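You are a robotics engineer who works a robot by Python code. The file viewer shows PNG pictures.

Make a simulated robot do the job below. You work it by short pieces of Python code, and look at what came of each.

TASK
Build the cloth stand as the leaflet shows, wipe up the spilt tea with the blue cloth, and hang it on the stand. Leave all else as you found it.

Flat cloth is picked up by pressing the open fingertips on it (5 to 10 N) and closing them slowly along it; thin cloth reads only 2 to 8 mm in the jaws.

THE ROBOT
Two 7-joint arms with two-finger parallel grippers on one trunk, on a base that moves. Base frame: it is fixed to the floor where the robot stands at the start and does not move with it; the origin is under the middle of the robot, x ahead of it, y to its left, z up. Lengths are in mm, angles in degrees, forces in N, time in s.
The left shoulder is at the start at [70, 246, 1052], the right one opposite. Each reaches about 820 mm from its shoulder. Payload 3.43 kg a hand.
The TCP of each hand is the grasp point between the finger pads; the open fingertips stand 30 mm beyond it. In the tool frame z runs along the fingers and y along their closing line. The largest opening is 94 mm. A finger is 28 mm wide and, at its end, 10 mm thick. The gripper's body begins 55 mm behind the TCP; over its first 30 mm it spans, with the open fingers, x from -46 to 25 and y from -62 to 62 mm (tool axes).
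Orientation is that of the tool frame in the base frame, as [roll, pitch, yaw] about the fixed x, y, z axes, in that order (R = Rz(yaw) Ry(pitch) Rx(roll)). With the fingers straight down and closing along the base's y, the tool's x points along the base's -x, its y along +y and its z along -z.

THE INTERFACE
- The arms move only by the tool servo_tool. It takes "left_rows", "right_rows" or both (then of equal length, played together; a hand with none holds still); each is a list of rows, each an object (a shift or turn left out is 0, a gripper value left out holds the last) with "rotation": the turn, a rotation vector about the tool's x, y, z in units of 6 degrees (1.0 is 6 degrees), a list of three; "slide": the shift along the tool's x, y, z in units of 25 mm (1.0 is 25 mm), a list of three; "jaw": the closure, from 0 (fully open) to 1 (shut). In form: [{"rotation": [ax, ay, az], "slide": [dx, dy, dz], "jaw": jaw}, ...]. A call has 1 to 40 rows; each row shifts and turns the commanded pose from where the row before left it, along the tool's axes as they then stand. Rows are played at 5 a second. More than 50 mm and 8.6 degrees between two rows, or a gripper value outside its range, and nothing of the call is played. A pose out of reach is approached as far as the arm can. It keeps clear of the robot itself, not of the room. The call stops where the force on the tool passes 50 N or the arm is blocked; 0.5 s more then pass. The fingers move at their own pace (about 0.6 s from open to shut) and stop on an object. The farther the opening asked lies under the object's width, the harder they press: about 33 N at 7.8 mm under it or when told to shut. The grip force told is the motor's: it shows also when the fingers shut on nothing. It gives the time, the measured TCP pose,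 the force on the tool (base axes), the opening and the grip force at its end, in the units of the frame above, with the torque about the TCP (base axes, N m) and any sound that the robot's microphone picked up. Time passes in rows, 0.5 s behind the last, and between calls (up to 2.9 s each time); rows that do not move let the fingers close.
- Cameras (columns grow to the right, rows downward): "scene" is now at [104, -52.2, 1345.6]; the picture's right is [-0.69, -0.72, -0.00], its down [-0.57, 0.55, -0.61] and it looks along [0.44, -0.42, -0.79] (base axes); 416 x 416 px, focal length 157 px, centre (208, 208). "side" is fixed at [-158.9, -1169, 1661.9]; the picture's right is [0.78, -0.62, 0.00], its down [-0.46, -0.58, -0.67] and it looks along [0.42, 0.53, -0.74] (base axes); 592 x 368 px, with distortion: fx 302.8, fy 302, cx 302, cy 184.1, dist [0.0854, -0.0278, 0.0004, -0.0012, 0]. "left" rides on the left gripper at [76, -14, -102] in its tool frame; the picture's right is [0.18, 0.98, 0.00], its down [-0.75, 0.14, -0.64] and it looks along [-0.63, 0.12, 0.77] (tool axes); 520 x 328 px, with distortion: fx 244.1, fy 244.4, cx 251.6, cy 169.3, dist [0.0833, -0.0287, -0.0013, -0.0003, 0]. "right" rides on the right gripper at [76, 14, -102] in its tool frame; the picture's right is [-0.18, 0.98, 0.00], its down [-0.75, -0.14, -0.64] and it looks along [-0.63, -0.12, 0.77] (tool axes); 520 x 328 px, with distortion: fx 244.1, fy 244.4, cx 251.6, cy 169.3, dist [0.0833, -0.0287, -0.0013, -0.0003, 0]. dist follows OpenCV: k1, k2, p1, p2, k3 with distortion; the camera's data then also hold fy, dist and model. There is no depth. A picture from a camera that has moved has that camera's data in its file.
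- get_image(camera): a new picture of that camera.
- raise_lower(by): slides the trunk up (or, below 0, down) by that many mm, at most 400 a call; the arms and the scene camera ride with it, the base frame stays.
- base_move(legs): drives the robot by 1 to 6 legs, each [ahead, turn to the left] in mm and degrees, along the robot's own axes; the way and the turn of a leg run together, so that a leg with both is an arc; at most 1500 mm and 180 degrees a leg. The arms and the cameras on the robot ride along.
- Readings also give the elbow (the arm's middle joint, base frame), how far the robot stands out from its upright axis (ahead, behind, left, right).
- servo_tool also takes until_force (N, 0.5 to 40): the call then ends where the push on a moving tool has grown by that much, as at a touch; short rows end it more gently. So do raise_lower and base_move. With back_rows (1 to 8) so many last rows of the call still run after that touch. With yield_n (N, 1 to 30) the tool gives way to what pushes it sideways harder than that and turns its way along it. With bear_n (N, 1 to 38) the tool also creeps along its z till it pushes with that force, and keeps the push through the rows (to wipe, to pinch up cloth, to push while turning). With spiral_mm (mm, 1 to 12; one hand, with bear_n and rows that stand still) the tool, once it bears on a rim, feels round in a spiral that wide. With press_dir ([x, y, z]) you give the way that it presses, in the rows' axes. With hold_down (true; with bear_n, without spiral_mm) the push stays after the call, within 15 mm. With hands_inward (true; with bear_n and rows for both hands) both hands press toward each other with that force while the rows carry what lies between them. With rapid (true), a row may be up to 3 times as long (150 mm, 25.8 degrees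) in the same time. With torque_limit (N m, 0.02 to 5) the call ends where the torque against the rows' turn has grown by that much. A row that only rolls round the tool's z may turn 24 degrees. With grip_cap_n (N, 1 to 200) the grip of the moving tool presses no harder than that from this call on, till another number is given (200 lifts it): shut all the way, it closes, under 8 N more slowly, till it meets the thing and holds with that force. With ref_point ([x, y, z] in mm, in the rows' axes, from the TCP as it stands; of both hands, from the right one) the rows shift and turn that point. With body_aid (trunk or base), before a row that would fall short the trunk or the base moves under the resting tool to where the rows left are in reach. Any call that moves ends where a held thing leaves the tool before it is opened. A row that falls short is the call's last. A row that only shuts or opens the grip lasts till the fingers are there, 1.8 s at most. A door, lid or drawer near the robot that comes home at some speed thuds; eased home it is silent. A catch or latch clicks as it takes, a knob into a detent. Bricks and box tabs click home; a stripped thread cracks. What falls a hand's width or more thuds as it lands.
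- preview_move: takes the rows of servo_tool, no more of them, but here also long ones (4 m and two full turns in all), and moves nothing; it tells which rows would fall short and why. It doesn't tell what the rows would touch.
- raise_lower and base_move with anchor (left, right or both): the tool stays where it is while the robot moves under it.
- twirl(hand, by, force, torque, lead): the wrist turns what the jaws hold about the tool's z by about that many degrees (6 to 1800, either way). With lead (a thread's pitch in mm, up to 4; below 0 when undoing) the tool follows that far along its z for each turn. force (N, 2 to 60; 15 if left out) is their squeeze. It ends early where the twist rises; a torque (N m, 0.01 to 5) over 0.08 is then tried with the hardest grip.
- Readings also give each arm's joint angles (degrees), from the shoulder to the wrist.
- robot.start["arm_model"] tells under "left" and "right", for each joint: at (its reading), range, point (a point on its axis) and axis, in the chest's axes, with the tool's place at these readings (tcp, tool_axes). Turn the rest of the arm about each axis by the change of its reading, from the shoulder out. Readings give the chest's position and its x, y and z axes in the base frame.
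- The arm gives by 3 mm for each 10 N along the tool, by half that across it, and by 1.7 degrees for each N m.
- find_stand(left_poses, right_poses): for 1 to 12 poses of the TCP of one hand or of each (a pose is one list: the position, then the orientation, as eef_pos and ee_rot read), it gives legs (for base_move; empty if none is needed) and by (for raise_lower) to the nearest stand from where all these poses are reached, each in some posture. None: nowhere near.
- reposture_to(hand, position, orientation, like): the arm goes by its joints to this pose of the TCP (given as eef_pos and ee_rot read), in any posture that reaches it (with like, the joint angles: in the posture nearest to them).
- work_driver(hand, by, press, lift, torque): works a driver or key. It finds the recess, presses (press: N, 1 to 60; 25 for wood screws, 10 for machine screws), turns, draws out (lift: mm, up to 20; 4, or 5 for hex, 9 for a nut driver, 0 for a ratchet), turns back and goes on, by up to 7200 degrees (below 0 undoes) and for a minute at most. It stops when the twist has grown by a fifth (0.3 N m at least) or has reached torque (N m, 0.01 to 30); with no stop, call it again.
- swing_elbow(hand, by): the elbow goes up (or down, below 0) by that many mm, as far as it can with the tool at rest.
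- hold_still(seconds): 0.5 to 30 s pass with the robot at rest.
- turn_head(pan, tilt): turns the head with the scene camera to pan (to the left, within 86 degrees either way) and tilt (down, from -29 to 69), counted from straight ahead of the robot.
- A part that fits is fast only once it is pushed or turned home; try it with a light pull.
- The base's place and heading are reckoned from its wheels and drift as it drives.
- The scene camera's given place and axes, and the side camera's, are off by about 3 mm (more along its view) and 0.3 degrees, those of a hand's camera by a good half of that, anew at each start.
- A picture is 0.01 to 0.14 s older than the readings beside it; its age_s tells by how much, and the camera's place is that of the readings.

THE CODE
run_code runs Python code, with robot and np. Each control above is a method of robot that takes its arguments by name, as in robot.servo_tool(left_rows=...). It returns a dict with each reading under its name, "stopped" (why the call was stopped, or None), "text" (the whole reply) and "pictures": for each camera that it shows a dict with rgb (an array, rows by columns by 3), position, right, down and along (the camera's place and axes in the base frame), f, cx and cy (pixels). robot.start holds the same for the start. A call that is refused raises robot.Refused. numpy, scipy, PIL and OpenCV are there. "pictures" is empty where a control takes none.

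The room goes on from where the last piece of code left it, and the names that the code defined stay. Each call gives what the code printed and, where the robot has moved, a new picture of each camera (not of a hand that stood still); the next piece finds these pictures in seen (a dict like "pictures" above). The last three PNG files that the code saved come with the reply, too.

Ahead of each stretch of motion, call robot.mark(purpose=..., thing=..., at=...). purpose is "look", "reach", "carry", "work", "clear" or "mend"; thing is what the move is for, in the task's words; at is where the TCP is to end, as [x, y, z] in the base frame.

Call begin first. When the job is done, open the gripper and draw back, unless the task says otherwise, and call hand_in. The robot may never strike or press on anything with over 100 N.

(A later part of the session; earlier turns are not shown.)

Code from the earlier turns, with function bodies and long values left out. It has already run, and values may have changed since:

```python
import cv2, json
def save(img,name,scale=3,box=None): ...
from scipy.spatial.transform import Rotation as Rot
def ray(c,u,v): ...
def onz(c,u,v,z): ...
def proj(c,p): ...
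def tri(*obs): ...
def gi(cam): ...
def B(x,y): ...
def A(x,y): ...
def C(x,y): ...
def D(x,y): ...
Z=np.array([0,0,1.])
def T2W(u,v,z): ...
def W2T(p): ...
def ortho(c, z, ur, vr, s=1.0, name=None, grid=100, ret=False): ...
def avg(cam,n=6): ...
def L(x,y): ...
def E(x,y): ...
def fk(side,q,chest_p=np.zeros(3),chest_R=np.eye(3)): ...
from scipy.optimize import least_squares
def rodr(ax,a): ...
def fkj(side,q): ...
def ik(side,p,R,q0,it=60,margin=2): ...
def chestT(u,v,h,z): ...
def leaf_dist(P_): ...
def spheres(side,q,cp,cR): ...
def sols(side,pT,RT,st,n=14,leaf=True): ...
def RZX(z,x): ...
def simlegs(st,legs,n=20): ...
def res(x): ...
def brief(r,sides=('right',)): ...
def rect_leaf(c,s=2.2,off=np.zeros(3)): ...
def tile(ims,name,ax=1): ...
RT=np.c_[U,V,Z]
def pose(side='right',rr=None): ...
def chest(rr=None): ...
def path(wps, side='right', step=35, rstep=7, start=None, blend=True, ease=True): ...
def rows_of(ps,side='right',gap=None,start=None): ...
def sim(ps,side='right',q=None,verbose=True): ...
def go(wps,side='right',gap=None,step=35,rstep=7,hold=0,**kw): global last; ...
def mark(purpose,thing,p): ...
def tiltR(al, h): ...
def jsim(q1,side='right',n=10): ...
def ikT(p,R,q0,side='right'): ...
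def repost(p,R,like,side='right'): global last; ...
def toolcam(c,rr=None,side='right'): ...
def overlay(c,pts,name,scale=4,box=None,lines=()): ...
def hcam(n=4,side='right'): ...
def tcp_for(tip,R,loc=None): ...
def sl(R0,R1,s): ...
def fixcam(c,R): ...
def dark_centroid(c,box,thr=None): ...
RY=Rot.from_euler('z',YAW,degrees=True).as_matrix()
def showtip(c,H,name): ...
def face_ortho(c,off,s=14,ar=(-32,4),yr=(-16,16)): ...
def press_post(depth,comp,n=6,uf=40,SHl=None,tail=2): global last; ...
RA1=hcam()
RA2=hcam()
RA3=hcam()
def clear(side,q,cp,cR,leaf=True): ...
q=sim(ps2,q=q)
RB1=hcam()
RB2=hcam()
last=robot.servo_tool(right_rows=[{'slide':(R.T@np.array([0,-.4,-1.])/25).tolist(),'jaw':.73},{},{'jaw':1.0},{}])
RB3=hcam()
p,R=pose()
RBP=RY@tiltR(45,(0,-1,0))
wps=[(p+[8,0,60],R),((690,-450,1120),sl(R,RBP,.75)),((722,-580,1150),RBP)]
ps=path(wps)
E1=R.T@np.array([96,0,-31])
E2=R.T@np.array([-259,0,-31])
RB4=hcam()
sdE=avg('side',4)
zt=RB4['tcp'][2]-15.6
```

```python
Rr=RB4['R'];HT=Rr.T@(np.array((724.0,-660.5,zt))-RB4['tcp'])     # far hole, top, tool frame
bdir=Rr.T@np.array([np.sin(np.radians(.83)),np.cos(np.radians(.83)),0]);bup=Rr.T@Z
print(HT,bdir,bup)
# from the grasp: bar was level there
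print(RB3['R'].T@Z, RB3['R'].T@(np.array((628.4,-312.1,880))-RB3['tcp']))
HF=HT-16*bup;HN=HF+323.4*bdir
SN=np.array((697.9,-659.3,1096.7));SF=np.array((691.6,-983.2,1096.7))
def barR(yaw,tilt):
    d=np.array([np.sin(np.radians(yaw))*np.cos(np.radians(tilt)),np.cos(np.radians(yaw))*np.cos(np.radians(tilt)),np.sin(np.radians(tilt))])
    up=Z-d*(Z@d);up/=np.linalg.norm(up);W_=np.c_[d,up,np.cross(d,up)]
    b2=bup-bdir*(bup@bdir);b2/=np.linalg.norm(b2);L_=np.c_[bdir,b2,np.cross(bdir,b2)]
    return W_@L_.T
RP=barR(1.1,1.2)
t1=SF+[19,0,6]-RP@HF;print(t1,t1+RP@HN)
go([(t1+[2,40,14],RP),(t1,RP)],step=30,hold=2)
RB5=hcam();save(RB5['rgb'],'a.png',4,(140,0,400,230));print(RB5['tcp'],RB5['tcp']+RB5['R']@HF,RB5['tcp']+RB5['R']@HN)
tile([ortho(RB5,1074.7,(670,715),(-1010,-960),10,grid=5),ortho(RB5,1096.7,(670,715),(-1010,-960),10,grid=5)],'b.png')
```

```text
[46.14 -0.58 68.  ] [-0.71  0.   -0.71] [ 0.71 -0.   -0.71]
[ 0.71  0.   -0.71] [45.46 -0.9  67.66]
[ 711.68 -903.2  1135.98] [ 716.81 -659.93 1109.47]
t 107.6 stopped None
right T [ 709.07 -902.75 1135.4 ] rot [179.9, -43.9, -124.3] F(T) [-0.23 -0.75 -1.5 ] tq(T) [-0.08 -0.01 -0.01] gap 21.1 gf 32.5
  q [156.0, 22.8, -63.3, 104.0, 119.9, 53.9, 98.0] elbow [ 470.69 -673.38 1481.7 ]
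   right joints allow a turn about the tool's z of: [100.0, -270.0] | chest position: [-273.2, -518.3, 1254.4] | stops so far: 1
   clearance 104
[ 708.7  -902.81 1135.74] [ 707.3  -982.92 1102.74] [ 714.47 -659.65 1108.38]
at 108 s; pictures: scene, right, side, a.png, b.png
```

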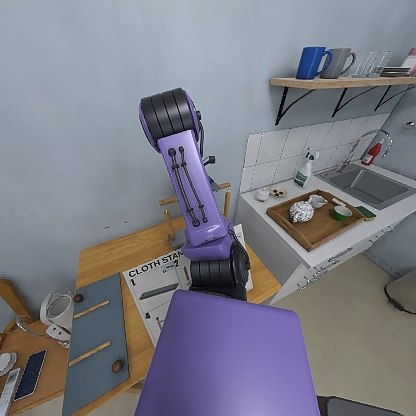

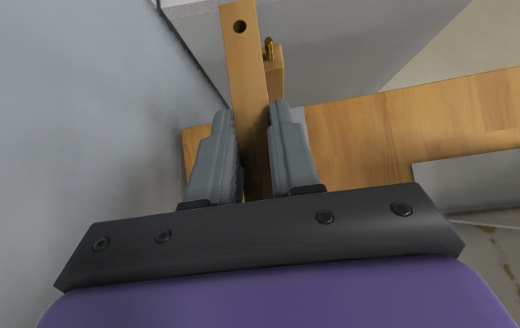

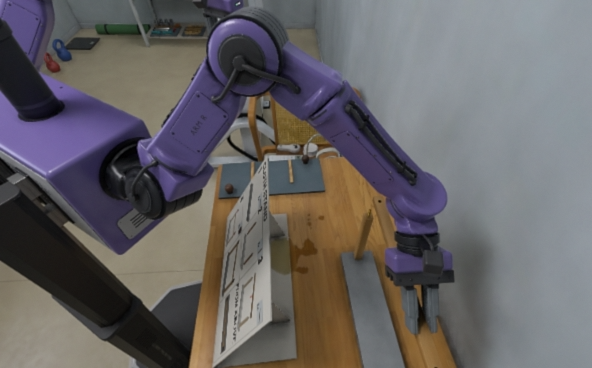

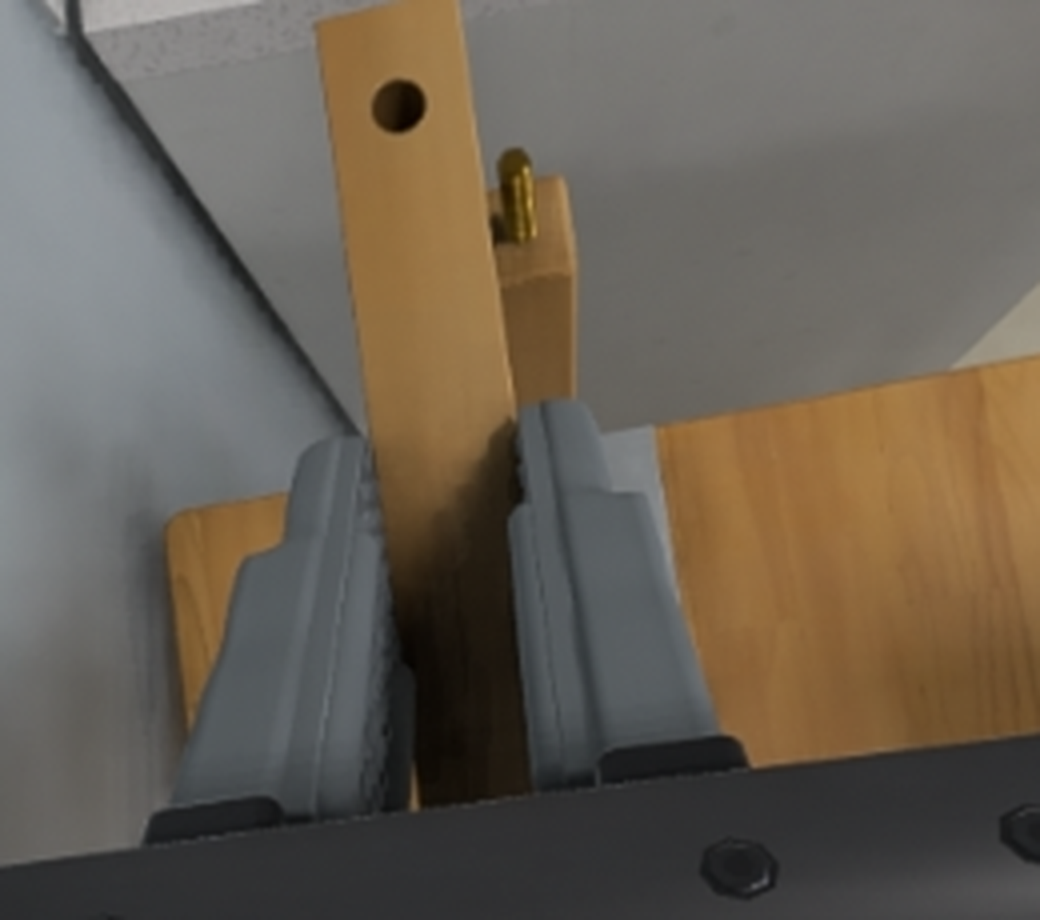

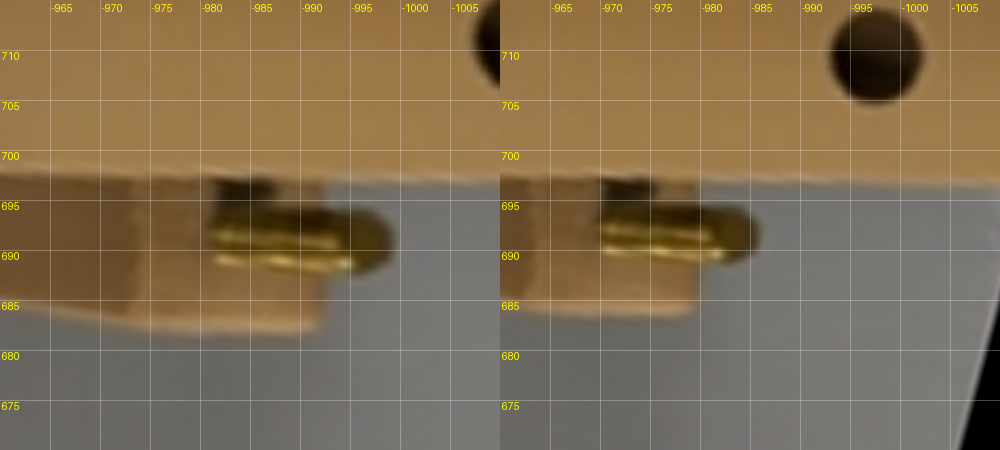

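```python
p,R=pose();p=RB5['tcp']
dR=Rot.from_euler('z',.08,degrees=True).as_matrix()
c0=p+R@HF
ps=[(c0+np.array([-12.,-.1,-2.5])*s-dR@R@HF,dR@R) for s in (.4,.75,1)]
last=robot.servo_tool(right_rows=rows_of(ps,start=(p,R))+[{},{}]);brief(last)
RB6=hcam(6);print(RB6['tcp'],RB6['tcp']+RB6['R']@HF,RB6['tcp']+RB6['R']@HN)
tile([ortho(c,1074.7,(670,715),(-1010,-950),10,grid=5) for c in (RB5,RB6)],'b.png')
sdF=avg('side',6);tile([overlay(c,[],None,10,(345,175,410,265)) for c in (sdE,sdF)],'a.png')
```

```text
t 108.6 stopped None
right T [ 697.3  -903.36 1134.5 ] rot [-180.0, -44.0, -124.4] F(T) [-0.47  0.17 -0.5 ] tq(T) [-0.07  0.01  0.01] gap 21.1 gf 33.2
  q [156.7, 21.5, -63.9, 106.9, 119.5, 52.4, 99.5] elbow [ 466.13 -669.31 1487.6 ]
   right joints allow a turn about the tool's z of: [90.0, -270.0] | chest position: [-273.3, -518.4, 1254.4] | stops so far: 1
[ 696.84 -903.1  1134.82] [ 695.44 -983.27 1101.95] [ 702.78 -659.99 1107.03]
at 109 s; pictures: scene, right, side, b.png, a.png
```

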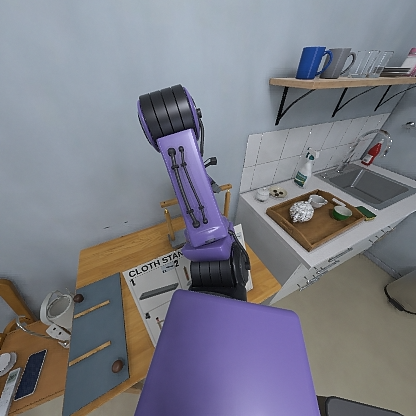

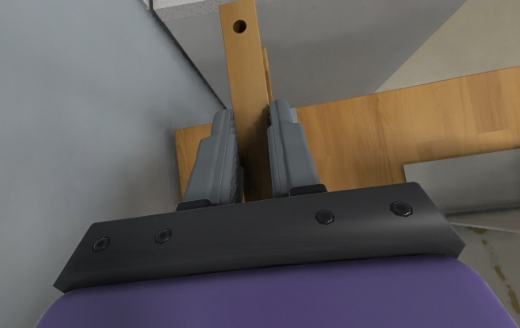

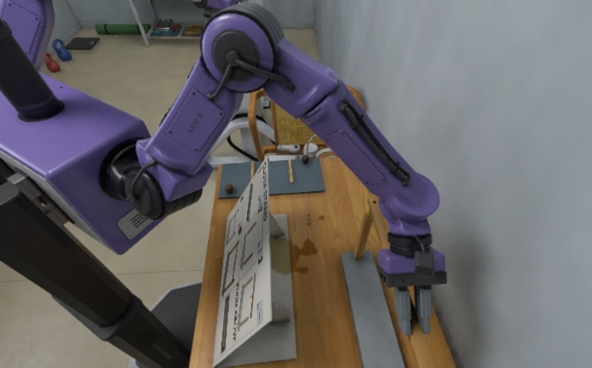

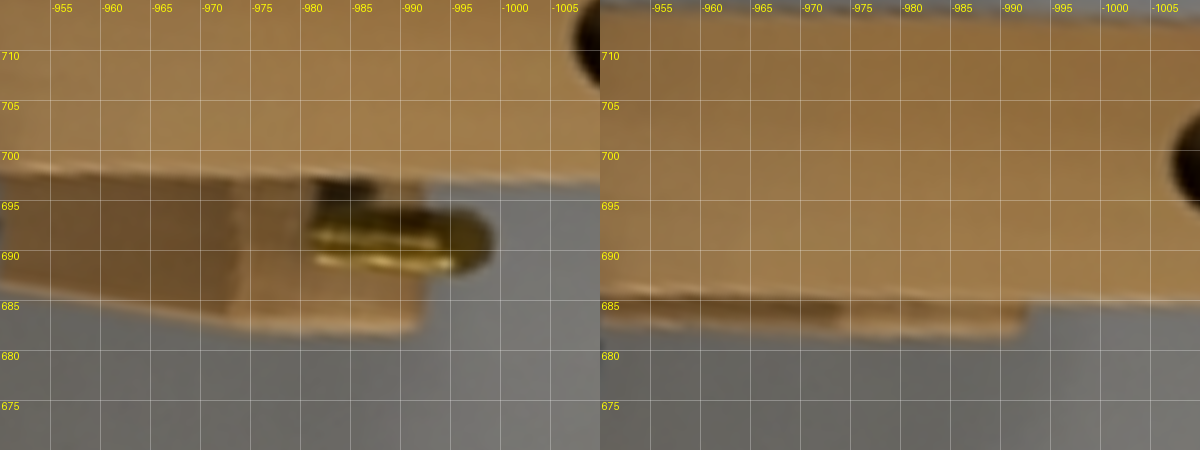

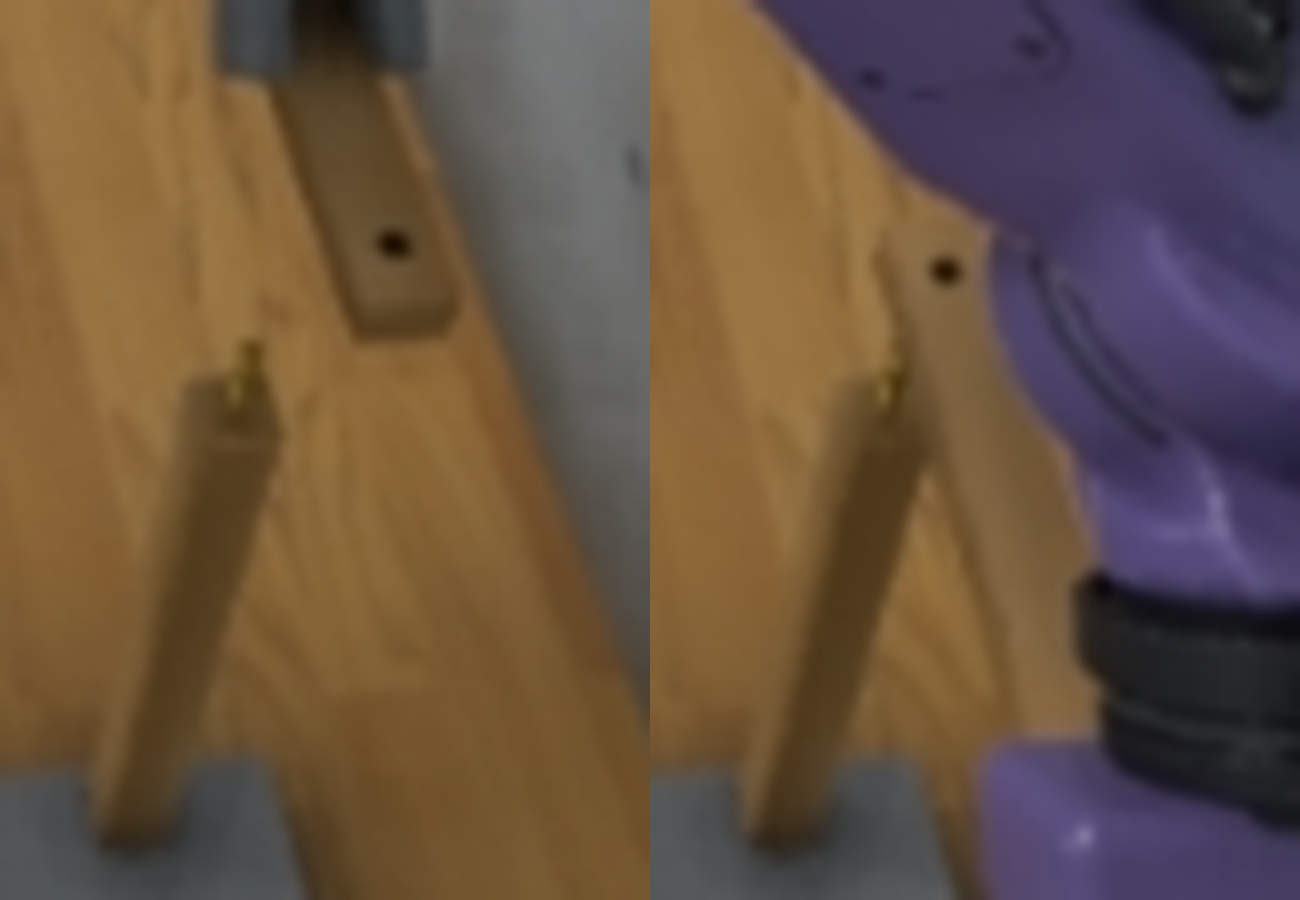

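```python
hE=dark_centroid(sdE,(380,195,389,204));hF=dark_centroid(sdF,(371,198,378,206));print(hE,hF)
def sideT(c,px,z,off=np.zeros(2)): return W2T(onz(c,px[0],px[1],z))[:2]+off
o1=np.array((724.0,-660.5))-sideT(sdE,hE,1132.3);o2=np.array((697.9,-659.3))-sideT(sdE,(368.55,214.4),1076.);o3=np.array((697.9,-659.3))-sideT(sdE,(369.85,209.4),1096.)
print(o1,o2,o3)
for z in (1121,1123,1125,1127):print(z,sideT(sdF,hF,z,o1))
```

```text
(np.float64(384.6415302741239), np.float64(198.3665528667537)) (np.float64(374.2986680327869), np.float64(201.71342213114755))
[ -8.01 -11.07] [-6.47 -9.34] [-6.21 -9.04]
1121 [ 702.79 -659.05]
1123 [ 702.03 -660.6 ]
1125 [ 701.26 -662.15]
1127 [ 700.49 -663.69]
at 109 s; pictures: none, as the robot has not moved
```

```python
p,R=pose()
mark("work","bar",(692.5,-903,1107))
def slides(ds,R): return [{'slide':(R.T@np.array(d,float)/25).tolist()} for d in ds]
last=robot.servo_tool(right_rows=slides([(-3,.2,-.8),(-1.4,.15,-.7),(0,0,-1.5),(0,0,-1.5),(0,0,-1.5),(0,0,-1.5),(0,0,-1.5)],R)+[{},{}],until_force=2.5);brief(last)
def barstate():
    c=hcam(6);s=avg('side',6)
    print('tcp',c['tcp'],'far',c['tcp']+c['R']@HF,'near',c['tcp']+c['R']@HN,'hole px',np.round(dark_centroid(c,(231,18,249,35)),2))
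    tile([overlay(c,[],None,9,(215,0,285,100)),overlay(s,[],None,10,(345,175,410,265))],'a.png');return c,s
RB7,sdG=barstate()
```

```text
t 110.6 stopped None
right T [ 693.62 -903.01 1124.7 ] rot [180.0, -43.9, -124.4] F(T) [ 0.16 -0.61 -0.7 ] tq(T) [-0.05 -0.01  0.01] gap 21.1 gf 33.1
  q [156.0, 21.9, -63.7, 108.0, 119.1, 50.8, 101.7] elbow [ 467.33 -669.13 1487.5 ]
   right joints allow a turn about the tool's z of: [90.0, -280.0] | chest position: [-273.2, -518.4, 1254.4] | stops so far: 1
tcp [ 692.91 -902.81 1125.05] far [ 691.5  -982.91 1092.05] near [ 698.84 -659.64 1097.69] hole px [239.4   26.17]
at 111 s; pictures: scene, right, side, a.png
```

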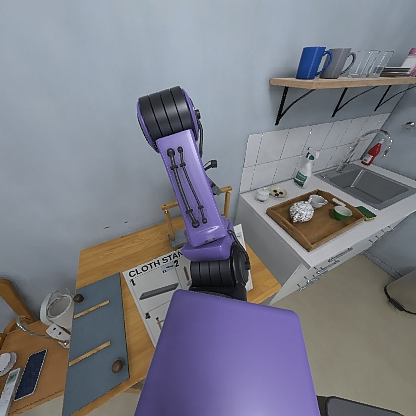

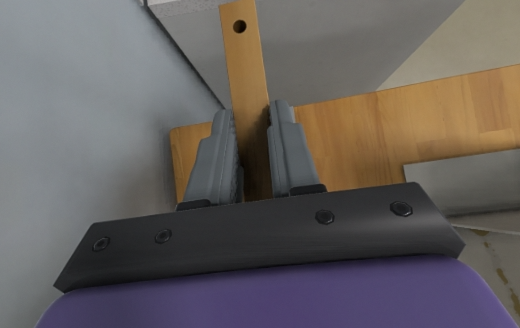

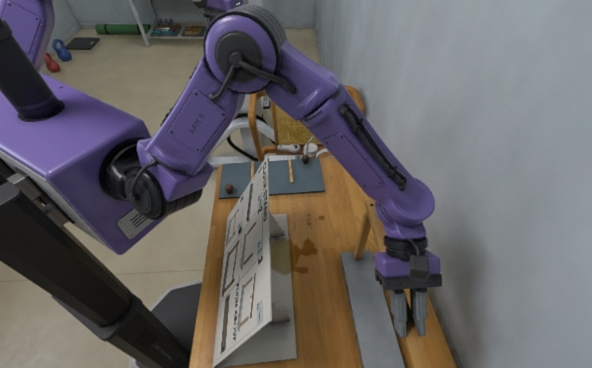

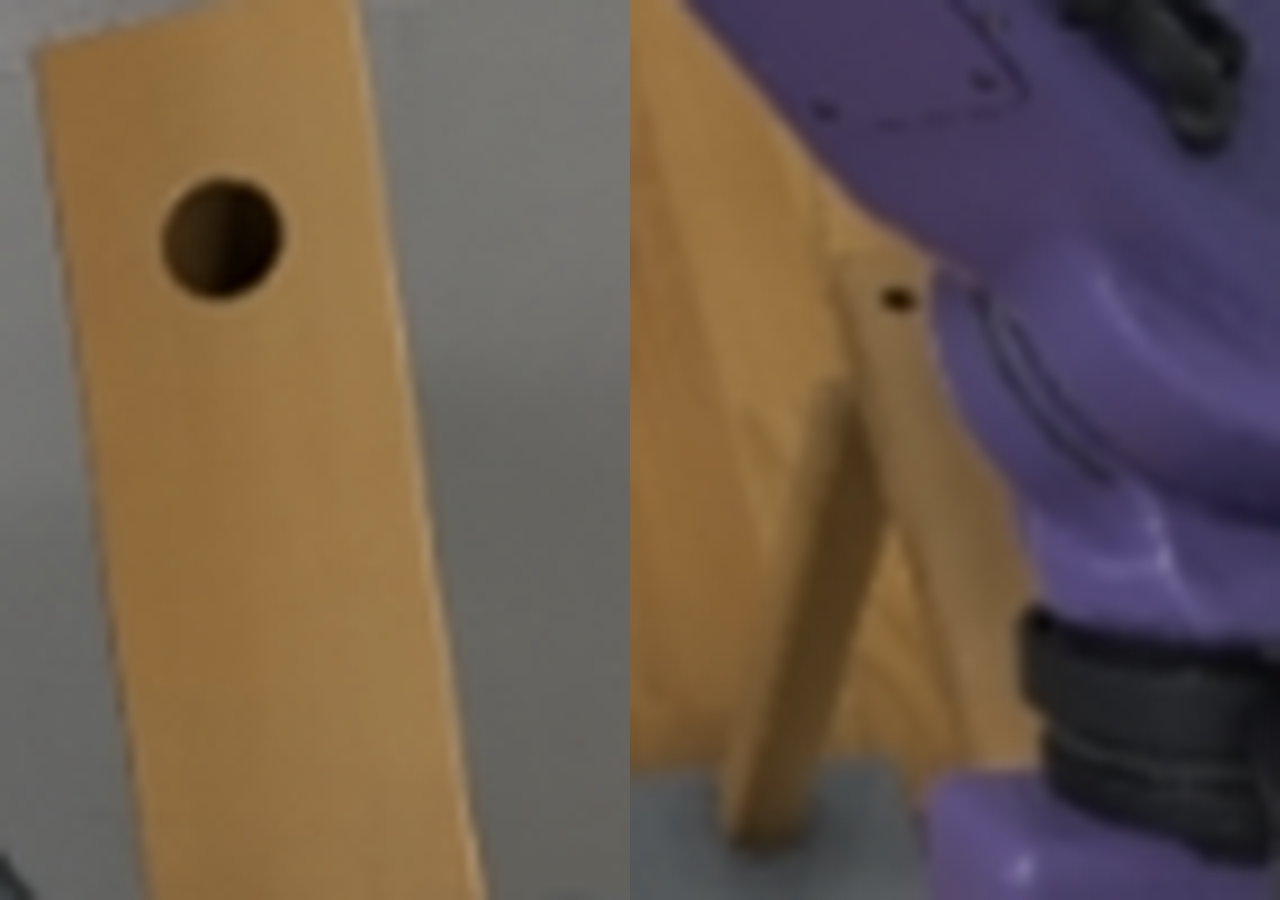

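```python
hG=dark_centroid(sdG,(368,201,375,209));print(hG,sideT(sdG,hG,1113.7,o1),sideT(sdG,hG,1115.5,o3))
p,R=pose()
last=robot.servo_tool(right_rows=slides([(-.6,.1,-.5)]+[(0,0,-1.5)]*5,R)+[{},{}],until_force=2.5);brief(last)
RB8,sdH=barstate()
hH=dark_centroid(sdH,(367,203,374,211));print(hH,sideT(sdH,hH,(RB8['tcp']+RB8['R']@HN)[2]+16,o1))
```

```text
(np.float64(371.58717948717947), np.float64(204.49401709401704)) [ 697.31 -660.84] [ 698.45 -660.19]
t 112.4 stopped None
right T [ 692.97 -903.67 1117.  ] rot [180.0, -43.9, -124.4] F(T) [ 0.52 -0.62 -0.6 ] tq(T) [-0.05 -0.01  0.  ] gap 21.1 gf 33.1
  q [155.2, 22.6, -63.3, 108.1, 118.9, 50.0, 103.1] elbow [ 470.95 -669.75 1480.5 ]
   right joints allow a turn about the tool's z of: [90.0, -280.0] | chest position: [-273.2, -518.4, 1254.4] | stops so far: 1
tcp [ 692.84 -902.79 1117.2 ] far [ 691.43 -982.9  1084.2 ] near [ 698.77 -659.63 1089.84] hole px [239.31  26.14]
(np.float64(370.8015121537591), np.float64(206.63694177501412)) [ 696.8  -660.89]
at 112 s; pictures: scene, right, side, a.png
```

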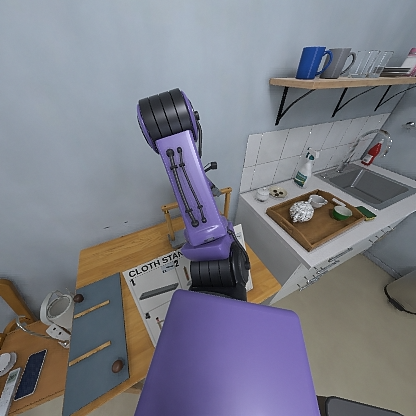

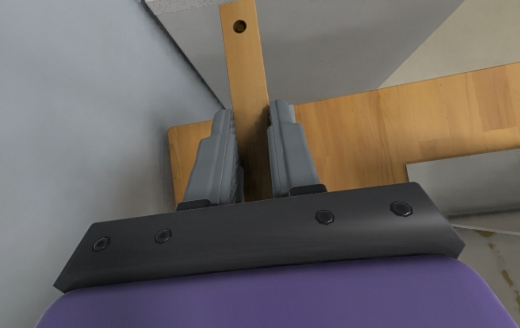

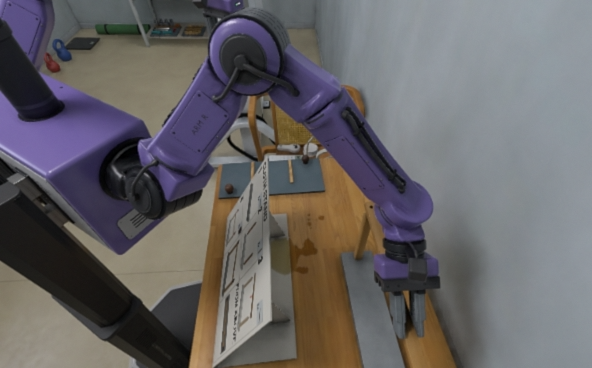

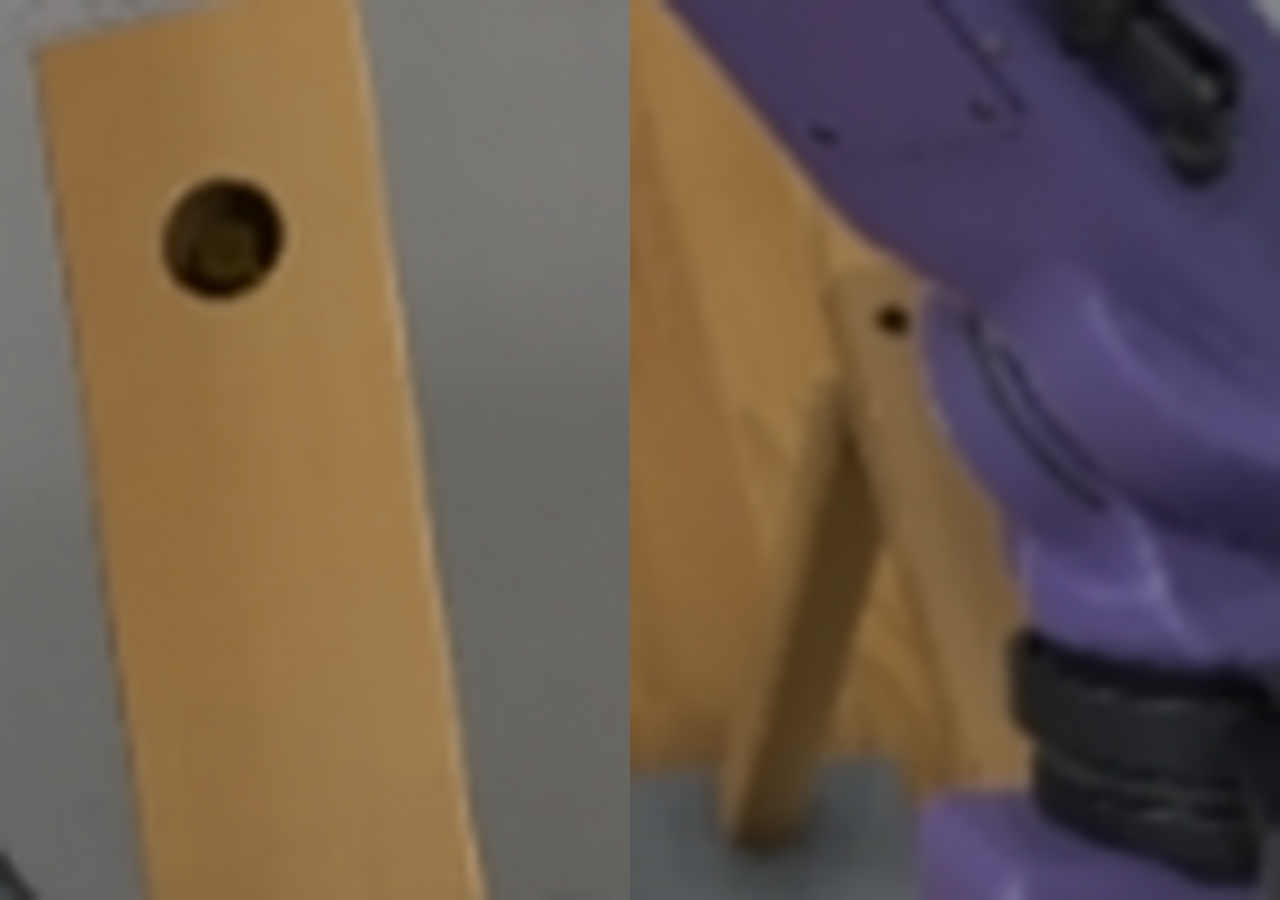

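```python
p,R=pose();c0=p+R@HF;ps=[]
for i,dz in enumerate((2,4,6,8,10,12,14,16,18)):
    Rs=Rot.from_rotvec(np.radians(-1.0*min(1,(i+1)/3))*np.array([1,0,0])).as_matrix()@R
    ps.append((c0-[0,0,dz]-Rs@HF,Rs))
print(ps[-1][0]+ps[-1][1]@HF,ps[-1][0]+ps[-1][1]@HN)
last=robot.servo_tool(right_rows=rows_of(ps),until_force=10);brief(last)
RB9,sdI=barstate()
```

```text
[ 691.57 -983.78 1066.  ] [ 698.91 -660.46 1066.  ]
t 114.8 stopped stopped in row 9 (right hand): the force on the tool changed by as much as was asked; the commanded pose now lies on the row's line, as far along as the tool got
right T [ 692.15 -902.41 1104.6 ] rot [-179.9, -45.0, -124.4] F(T) [-1.16  0.32  3.1 ] tq(T) [-0.39  0.07 -0.04] gap 21.1 gf 33.2
  q [152.8, 23.4, -62.3, 108.3, 118.1, 48.7, 106.3] elbow [ 477.74 -665.34 1474.5 ]
   right joints allow a turn about the tool's z of: [90.0, -280.0] | chest position: [-273.5, -518.1, 1254.3] | stops so far: 1 | stopped in row 9 (right hand): the force on the tool changed by as much as was asked; the commanded pose now lies on the row's line, as far along as the tool got
tcp [ 692.39 -901.47 1105.18] far [ 691.11 -982.19 1073.72] near [ 698.05 -658.87 1073.15] hole px [237.91  25.87]
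at 115 s; pictures: scene, right, side, a.png
```

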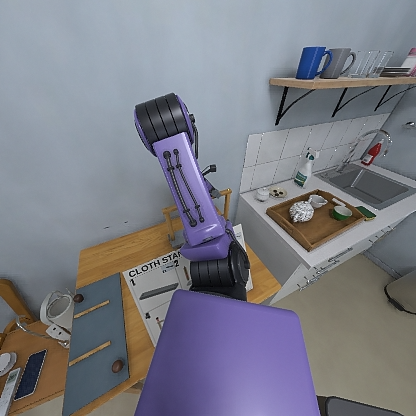

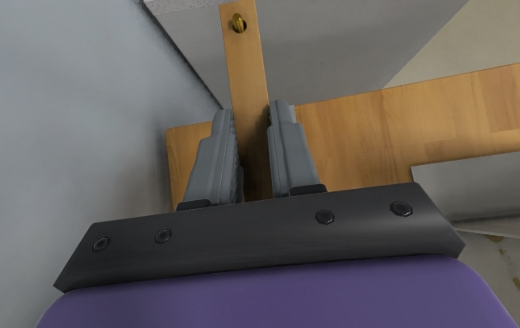

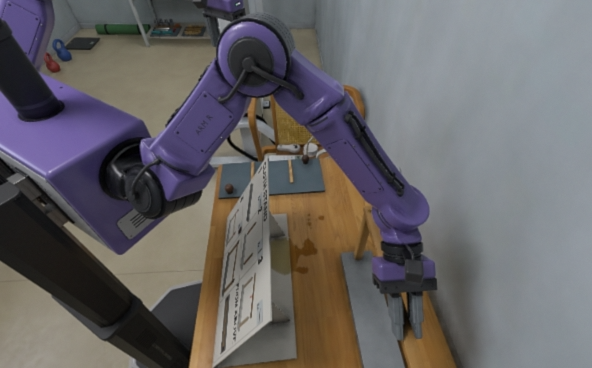

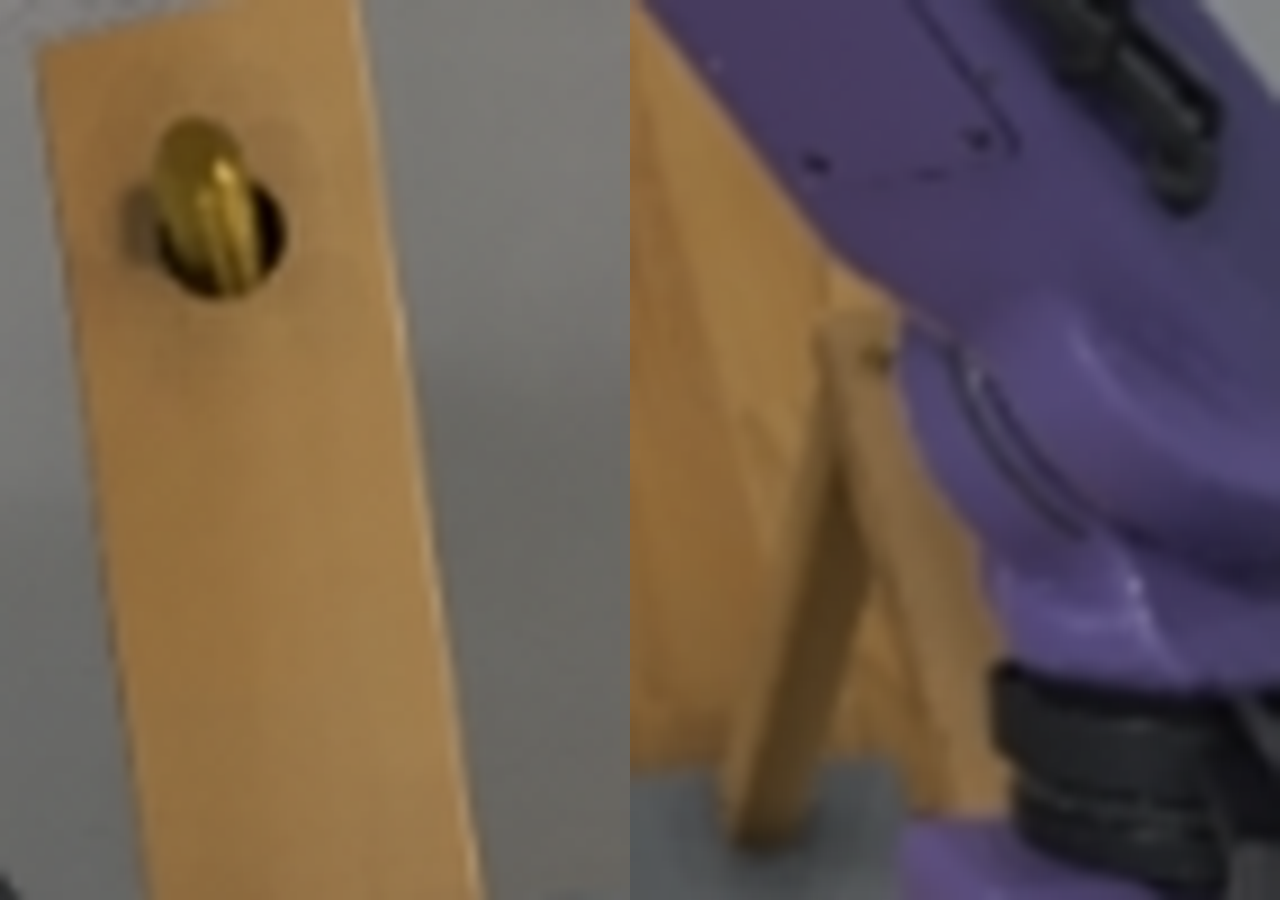

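```python
p,R=pose()
mark("clear","bar",p+[0,30,60])
last=robot.servo_tool(right_rows=[{'jaw':.55},{}]);brief(last)
RB10=hcam()
from scipy import ndimage as ndi
def knob_mask(c,center):
    px=proj(c,T2W(*center))[0];im=c['rgb'].astype(float)
    r,g,b=im[...,0],im[...,1],im[...,2]
    m=(r>g*1.12)&(r<115)&(b>g*.68)
    m=ndi.binary_fill_holes(ndi.binary_opening(m,iterations=1));lab,n=ndi.label(m)
    return lab==lab[int(round(px[1])),int(round(px[0]))]
ims=[]
for c,k in ((RB1,(596,-238,882)),(RB2,(596,-238,882)),(RA1,(320,-352,882)),(RA2,(320,-352,882))):
    px=proj(c,T2W(*k))[0].astype(int);ims.append(overlay(c,[T2W(*k)],None,4,(px[0]-45,px[1]-45,px[0]+45,px[1]+45)))
tile(ims,'a.png')
def Rdown(phi): return RZX((0,0,-1),(np.cos(np.radians(phi)),np.sin(np.radians(phi)),0))
q0=last['right_joint angles']
for phi in (-90,-45,0,45,90,180):
    print(phi,[ (None if (q:=ikT(pp,Rdown(phi),qq)) is None else q[4:].round().tolist()) for pp,qq in (((691,-983,1140),[160,40,-60,80,100,100,90-phi-90]),((698,-660,1140),[145,30,-10,80,100,120,-phi]),((596,-238,900),[110,20,25,80,90,90,-phi]),((320,-352,900),[105,10,20,105,90,60,-phi]))])
```

```text
t 115.5 stopped None
right T [ 693.21 -901.84 1105.4 ] rot [-179.5, -44.6, -124.8] F(T) [0.06 0.28 0.8 ] tq(T) [-0.01  0.    0.02] gap 42.0 gf 0.0
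  q [153.2, 23.5, -62.5, 108.4, 118.1, 48.3, 106.5] elbow [ 479.45 -666.5  1476.4 ]
   right joints allow a turn about the tool's z of: [90.0, -280.0] | chest position: [-273.5, -518.1, 1254.4] | stops so far: 1
-90 [None, [161.0, 60.0, 78.0], [102.0, 65.0, 154.0], None]
-45 [None, [161.0, 60.0, 33.0], [102.0, 65.0, 109.0], [125.0, 17.0, 170.0]]
0 [None, [161.0, 60.0, -12.0], [102.0, 65.0, 64.0], [88.0, 37.0, 139.0]]
45 [None, [161.0, 60.0, -57.0], [102.0, 65.0, 19.0], [88.0, 37.0, 94.0]]
90 [None, [161.0, 60.0, -102.0], [102.0, 65.0, -26.0], [88.0, 37.0, 49.0]]
180 [None, None, [102.0, 65.0, -116.0], [88.0, 37.0, -41.0]]
at 116 s; pictures: scene, right, side, a.png
```

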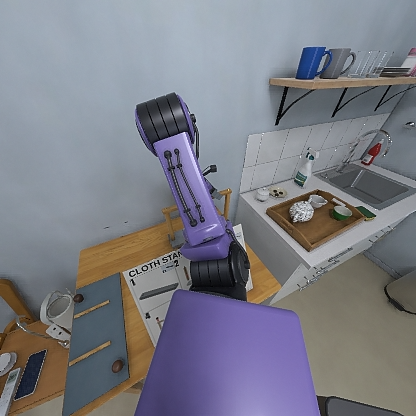

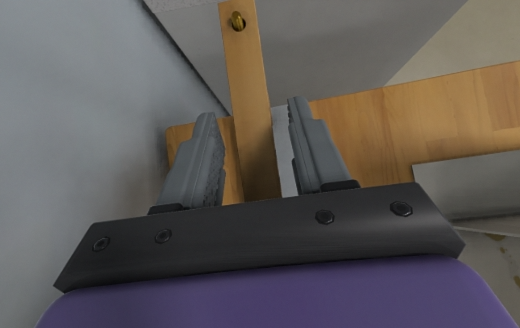

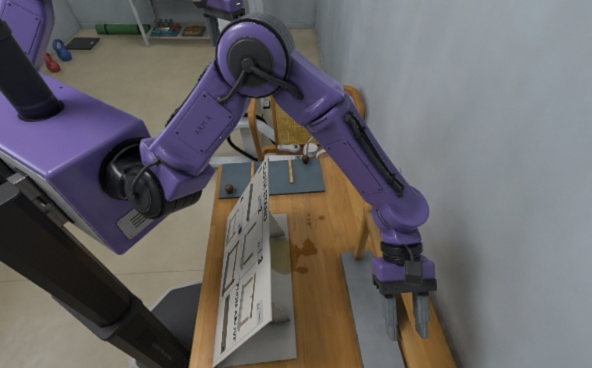

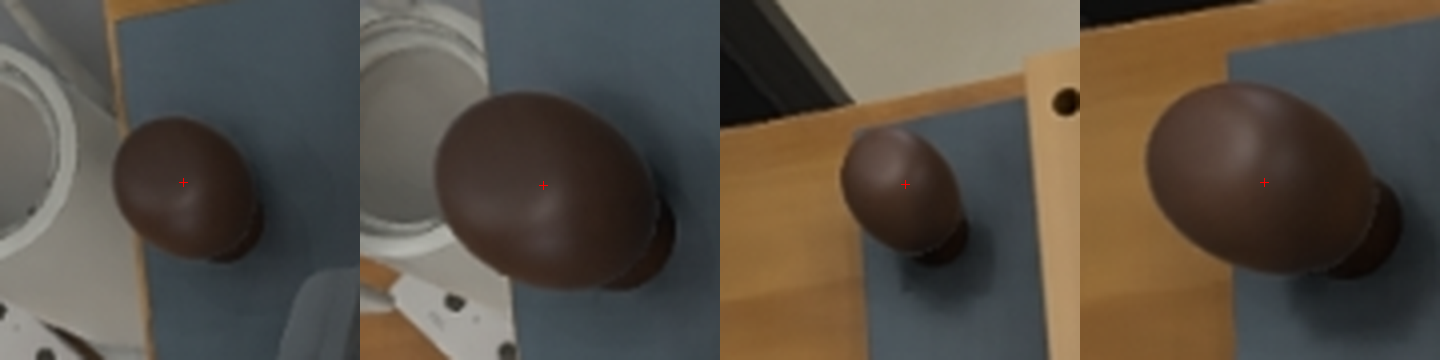

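```python
def ell_sil(c,cen,a,h,n=60,axis=None):
    # silhouette of an upright spheroid (table frame)
    o=W2T(c['position']);D_=np.array([a,a,h]);e=(o-np.array(cen))/D_;d=np.linalg.norm(e);e/=d
    e1=np.cross(e,[1,.3,0]);e1/=np.linalg.norm(e1);e2=np.cross(e,e1);t=np.linspace(0,2*np.pi,n,endpoint=False)
    P_=(e/d+np.sqrt(1-1/d**2)*(np.cos(t)[:,None]*e1+np.sin(t)[:,None]*e2))*D_+cen
    return P_,proj(c,P_@RT.T)
def edges(c,cen,a,h,w=4,zmin=-.35):
    P_,px=ell_sil(c,cen,a,h);tg=np.roll(px,-1,0)-np.roll(px,1,0);nm=np.c_[tg[:,1],-tg[:,0]];nm/=np.linalg.norm(nm,axis=1)[:,None]
    im=c['rgb'].astype(np.float32);s=np.arange(-w,w+.01,.25);out=[];wt=[]
    for p_,n_,P3 in zip(px,nm,P_):
        q=(p_+s[:,None]*n_).astype(np.float32);v=cv2.remap(im,q[None,:,0],q[None,:,1],cv2.INTER_CUBIC)[0]
        g=np.linalg.norm(np.gradient(v,axis=0),axis=1);i=g.argmax();lo,hi=max(0,i-3),min(len(s),i+4)
        out.append(p_+n_*((g[lo:hi]**2)@s[lo:hi]/(g[lo:hi]**2).sum()));wt.append(float(g[i]>1.2 and (P3[2]-cen[2])/h>zmin))
    return np.array(out),nm,np.array(wt)
def fit_knob(cams,x0,free=(0,1,2,3,4)):
    x=np.array(x0,float);free=list(free)
    for w in (5,3,2):
        E_=[edges(c,x[:3],x[3],x[4],w) for c in cams]
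        def f(y):
            z=x.copy();z[free]=y
            return np.concatenate([((ell_sil(c,z[:3],z[3],z[4])[1]-e)*n).sum(1)*wt for c,(e,n,wt) in zip(cams,E_)])
        s=least_squares(f,x[free],loss='soft_l1',f_scale=.4);x[free]=s.x
    return x,np.sqrt(np.mean(s.fun**2))
K1,e=fit_knob([RB1,RB2,RB3],(596,-238,882,13.5,17));print(K1,e)
K2,e=fit_knob([RA1,RA2,RA3],(320,-352,882,13.5,17));print(K2,e)
cp,cR=chest();stN=(cp[0],cp[1],52.2,cp[2])
for nm,pp in (('far',(691,-983,1150)),('far low',(691,-983,1125)),('near',(698,-660,1150))):
    print(nm)
    for c,q in sols('right',pp,Rdown(-90),stN,40)[:12]: print('  ',round(c),q.round(),(cR@fkj('right',q)[2][3]+cp).round())
```

```text
[ 595.76 -236.92  878.98   14.44   15.78] 0.309156290758359
[ 317.47 -355.6   877.23   14.65   15.97] 0.39720398239003946
far
   123 [ 46. 140. 101.  82.  99.  91.  56.] [ 366. -919. 1401.]
   123 [ 148.   37.  -97.   82.   63.  -82. -127.] [ 515. -714. 1436.]
   123 [   3.  144.   92.   82.   16.  -73. -104.] [ 436. -807. 1471.]
   123 [ 145.   38.  -97.   82. -162.   84.    4.] [ 521. -708. 1430.]
   123 [ 134.   39.  -99.   82. -154.   91.   -4.] [ 540. -690. 1402.]
   123 [ 145.   38.  -97.   82. -162.   84.    4.] [ 520. -708. 1430.]
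   123 [ -27.  143.   84.   82.   56.  -80. -125.] [ 504. -725. 1446.]
   123 [  -1.  144.   91.   82.   21.  -73. -107.] [ 445. -796. 1471.]
   123 [ 59. 138. 102.  82.  83. 101.  56.] [ 358. -941. 1362.]
   123 [ 158.   37.  -94.   82.   49.  -77. -122.] [ 493. -738. 1455.]
   123 [ 145.   38.  -97.   82. -162.   84.    4.] [ 521. -708. 1429.]
   123 [ 168.   36.  -92.   82.   36.  -74. -116.] [ 470. -764. 1467.]
far low
   123 [ 57. 138.  99.  83.  88.  94.  58.] [ 361. -939. 1366.]
   123 [ 36. 140.  96.  83. 113.  81.  56.] [ 382. -900. 1420.]
   123 [ 147.   39.  -95.   83. -162.   78.    7.] [ 520. -717. 1428.]
   123 [ 135.   40.  -96.   83. -153.   85.   -1.] [ 540. -696. 1402.]
   123 [  -1.  142.   91.   83.   20.  -69. -109.] [ 452. -800. 1464.]
   123 [ 63. 137.  99.  83. -38. -99. -61.] [ 358. -947. 1348.]
   123 [ 29. 141.  95.  83. -15. -77. -84.] [ 394. -883. 1435.]
   123 [ 60. 138.  99.  83. -37. -97. -62.] [ 359. -944. 1354.]
   123 [ 147.   39.  -95.   83. -162.   78.    7.] [ 520. -717. 1428.]
   123 [ 166.   38.  -91.   83.   36.  -70. -118.] [ 480. -765. 1458.]
   123 [ 22. 141.  94.  83.  -7. -73. -90.] [ 406. -864. 1447.]
   123 [ 122.   41.  -98.   83.   93.  -95. -133.] [ 560. -678. 1363.]
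near
   116 [150.   1. -59. 108.  48. -68. -91.] [ 413. -574. 1496.]
   116 [167.  15. -48. 108.  16. -62. -70.] [ 413. -676. 1518.]
   116 [ 35. 123. 138. 108.  86.  97. 108.] [ 451. -885. 1382.]
   116 [163.  11. -50. 108.  24. -62. -76.] [ 413. -651. 1517.]
   116 [ 144.   -2.  -63.  108. -162.   72.   44.] [ 416. -545. 1480.]
   116 [167.  15. -48. 108.  16. -62. -70.] [ 413. -675. 1518.]
   116 [155.   5. -55. 108.  39. -65. -86.] [ 412. -603. 1507.]
   116 [168.  15. -47. 108. 162.  62.  77.] [ 414. -678. 1518.]
   116 [168.  15. -47. 108. 162.  62.  77.] [ 414. -679. 1518.]
   116 [ 143.   -2.  -63.  108. -162.   72.   44.] [ 416. -545. 1480.]
   116 [166.  14. -48. 108.  19. -62. -72.] [ 413. -667. 1518.]
   116 [165.  13. -49. 108.  21. -62. -74.] [ 413. -660. 1518.]
at 116 s; pictures: none, as the robot has not moved
```

```python
def jsim2(q0,q1,side='right',n=10):
    cp,cR=chest();q0=np.array(q0)
    for s in np.linspace(0,1,n+1):
        q=q0+(np.array(q1)-q0)*s;t,R,pts,_=fkj(side,q)
        tip=cR@(t+30*R[:,2])+cp
        print(round(s,1),'tip',tip.round(),'elb',(cR@pts[3]+cp).round(),'wr',(cR@pts[5]+cp).round(),'clr',round(clear(side,q,cp,cR)))
p,R=pose()
K1c=np.array((595.7,-237.0,878.2));K2c=np.array((317.7,-355.4,878.2))
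for mid,Rm in (((690,-860,1185),R),((660,-560,1190),sl(R,Rdown(-90),.3))):
  ps=path([(p+[0,25,55],R),(mid,Rm)]);q1=sim(ps,verbose=False);print('from',q1.round())
  for phi in (-90,):
    q2=ikT(K1c+[0,0,95],Rdown(phi),[125,15,10,75,10,-90,0]);print(phi,q2.round());jsim2(q1,q2)
```

```text
from [160.  13. -61. 109. 121.  61.  95.]
-90 [117.   6.  14.  70.  -5. -58.  -8.]
0.0 tip [ 689. -881. 1163.] elb [ 427. -647. 1509.] wr [ 692. -727. 1320.] clr 123
0.1 tip [ 785. -834. 1184.] elb [ 436. -626. 1500.] wr [ 712. -673. 1314.] clr 74
0.2 tip [ 864. -744. 1190.] elb [ 445. -606. 1490.] wr [ 724. -617. 1304.] clr 33
0.3 tip [ 908. -627. 1179.] elb [ 453. -587. 1477.] wr [ 729. -560. 1289.] clr 14
0.4 tip [ 911. -504. 1150.] elb [ 459. -569. 1463.] wr [ 727. -504. 1271.] clr 10
0.5 tip [ 876. -394. 1110.] elb [ 465. -551. 1448.] wr [ 717. -449. 1251.] clr 25
0.6 tip [ 815. -310. 1065.] elb [ 469. -535. 1432.] wr [ 700. -398. 1230.] clr 68
0.7 tip [ 744. -258. 1022.] elb [ 473. -519. 1415.] wr [ 679. -351. 1210.] clr 124
0.8 tip [ 677. -235.  986.] elb [ 475. -506. 1397.] wr [ 653. -308. 1192.] clr 133
0.9 tip [ 626. -231.  960.] elb [ 476. -493. 1378.] wr [ 625. -270. 1176.] clr 107
1.0 tip [ 596. -237.  943.] elb [ 476. -482. 1359.] wr [ 596. -237. 1163.] clr 85
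from [156.  -0. -26. 102. 137.  86. 100.]
-90 [117.   6.  14.  70.  -5. -58.  -8.]
0.0 tip [ 659. -576. 1164.] elb [ 386. -575. 1508.] wr [ 661. -462. 1352.] clr 115
0.1 tip [ 738. -555. 1170.] elb [ 398. -562. 1498.] wr [ 661. -431. 1334.] clr 115
0.2 tip [ 801. -495. 1177.] elb [ 410. -549. 1486.] wr [ 658. -401. 1315.] clr 101
0.3 tip [ 835. -409. 1176.] elb [ 420. -538. 1473.] wr [ 653. -374. 1295.] clr 90
0.4 tip [ 832. -315. 1161.] elb [ 431. -527. 1459.] wr [ 647. -348. 1274.] clr 89
0.5 tip [ 798. -233. 1132.] elb [ 440. -517. 1444.] wr [ 639. -324. 1254.] clr 102
0.6 tip [ 741. -177. 1092.] elb [ 449. -508. 1428.] wr [ 631. -303. 1235.] clr 113
0.7 tip [ 680. -154. 1047.] elb [ 457. -500. 1412.] wr [ 622. -283. 1216.] clr 101
0.8 tip [ 628. -163. 1004.] elb [ 464. -493. 1395.] wr [ 613. -266. 1197.] clr 92
0.9 tip [ 599. -194.  967.] elb [ 470. -487. 1377.] wr [ 604. -250. 1180.] clr 86
1.0 tip [ 596. -237.  943.] elb [ 476. -482. 1359.] wr [ 596. -237. 1163.] clr 85
at 116 s; pictures: none, as the robot has not moved
```

```python
for mid,Rm,K in (((600,-430,1140),Rdown(-90),K1c),((610,-440,1130),sl(R,Rdown(-90),.6),K2c),((520,-330,1050),Rdown(-70),K2c)):
  ps=path([(p+[0,25,60],R),((680,-660,1175),sl(R,Rm,.5)),(mid,Rm)]);q1=sim(ps,verbose=False)
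  if q1 is None: continue
  print('from',q1.round())
  for phi in (-90,):
    q2=ikT(K+[0,0,95],Rdown(phi),[125,15,10,75,10,-60,0]);print(phi,q2.round());jsim2(q1,q2)
```

```text
from [163.   9. -10. 111. 157.  60. 119.]
-90 [117.   5.  11.  70.  -1. -57. -11.]
0.0 tip [ 600. -430. 1110.] elb [ 399. -623. 1518.] wr [ 600. -430. 1330.] clr 107
0.1 tip [ 670. -411. 1110.] elb [ 409. -604. 1509.] wr [ 605. -407. 1320.] clr 129
0.2 tip [ 722. -368. 1120.] elb [ 419. -586. 1498.] wr [ 609. -385. 1308.] clr 128
0.3 tip [ 748. -308. 1131.] elb [ 428. -569. 1486.] wr [ 611. -362. 1294.] clr 125
0.4 tip [ 745. -244. 1133.] elb [ 436. -552. 1472.] wr [ 613. -341. 1279.] clr 116
0.5 tip [ 717. -189. 1121.] elb [ 444. -537. 1456.] wr [ 612. -320. 1262.] clr 111
0.6 tip [ 674. -154. 1094.] elb [ 451. -523. 1439.] wr [ 611. -301. 1244.] clr 103
0.7 tip [ 630. -145. 1055.] elb [ 457. -509. 1421.] wr [ 608. -283. 1225.] clr 95
0.8 tip [ 598. -161. 1012.] elb [ 462. -497. 1402.] wr [ 605. -266. 1205.] clr 88
0.9 tip [ 585. -195.  973.] elb [ 466. -486. 1382.] wr [ 601. -251. 1185.] clr 82
1.0 tip [ 596. -237.  943.] elb [ 469. -477. 1362.] wr [ 596. -237. 1163.] clr 81
from [152.   0. -11. 102. 150.  75. 116.]
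-90 [148. -17.  28. 126.  -0. -21.   5.]
0.0 tip [ 609. -449. 1101.] elb [ 394. -558. 1498.] wr [ 610. -382. 1311.] clr 108
0.1 tip [ 644. -445. 1100.] elb [ 387. -549. 1496.] wr [ 583. -365. 1295.] clr 103
0.2 tip [ 670. -415. 1103.] elb [ 379. -541. 1495.] wr [ 554. -352. 1280.] clr 75
0.3 tip [ 674. -365. 1104.] elb [ 372. -534. 1493.] wr [ 525. -341. 1264.] clr 52
0.4 tip [ 652. -307. 1097.] elb [ 364. -526. 1490.] wr [ 494. -334. 1248.] clr 36
0.5 tip [ 604. -257. 1080.] elb [ 356. -519. 1488.] wr [ 464. -329. 1232.] clr 30
0.6 tip [ 537. -226. 1052.] elb [ 348. -512. 1485.] wr [ 433. -328. 1217.] clr 35
0.7 tip [ 462. -224. 1020.] elb [ 340. -505. 1482.] wr [ 403. -331. 1203.] clr 51
0.8 tip [ 393. -250.  987.] elb [ 332. -499. 1479.] wr [ 374. -336. 1189.] clr 67
0.9 tip [ 343. -298.  960.] elb [ 323. -493. 1476.] wr [ 345. -344. 1175.] clr 68
1.0 tip [ 318. -355.  943.] elb [ 315. -487. 1472.] wr [ 318. -355. 1163.] clr 72
from [146.   3.   7. 107. 158.  46. 122.]
-90 [148. -17.  28. 126.  -0. -21.   5.]
0.0 tip [ 519. -330. 1020.] elb [ 413. -541. 1479.] wr [ 520. -330. 1240.] clr 52
0.1 tip [ 540. -322. 1018.] elb [ 404. -535. 1480.] wr [ 497. -326. 1234.] clr 39
0.2 tip [ 549. -300. 1021.] elb [ 395. -528. 1480.] wr [ 475. -323. 1227.] clr 32
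0.3 tip [ 541. -272. 1025.] elb [ 385. -522. 1480.] wr [ 453. -321. 1220.] clr 30
0.4 tip [ 515. -244. 1024.] elb [ 375. -517. 1480.] wr [ 432. -322. 1213.] clr 34
0.5 tip [ 475. -226. 1018.] elb [ 365. -511. 1480.] wr [ 411. -323. 1205.] clr 43
0.6 tip [ 428. -224. 1006.] elb [ 355. -506. 1479.] wr [ 391. -327. 1197.] clr 55
0.7 tip [ 381. -239.  989.] elb [ 345. -501. 1478.] wr [ 371. -332. 1189.] clr 68
0.8 tip [ 344. -270.  971.] elb [ 335. -496. 1476.] wr [ 352. -338. 1180.] clr 67
0.9 tip [ 322. -311.  955.] elb [ 325. -492. 1474.] wr [ 335. -346. 1172.] clr 69
1.0 tip [ 318. -355.  943.] elb [ 315. -487. 1472.] wr [ 318. -355. 1163.] clr 72
at 116 s; pictures: none, as the robot has not moved
```

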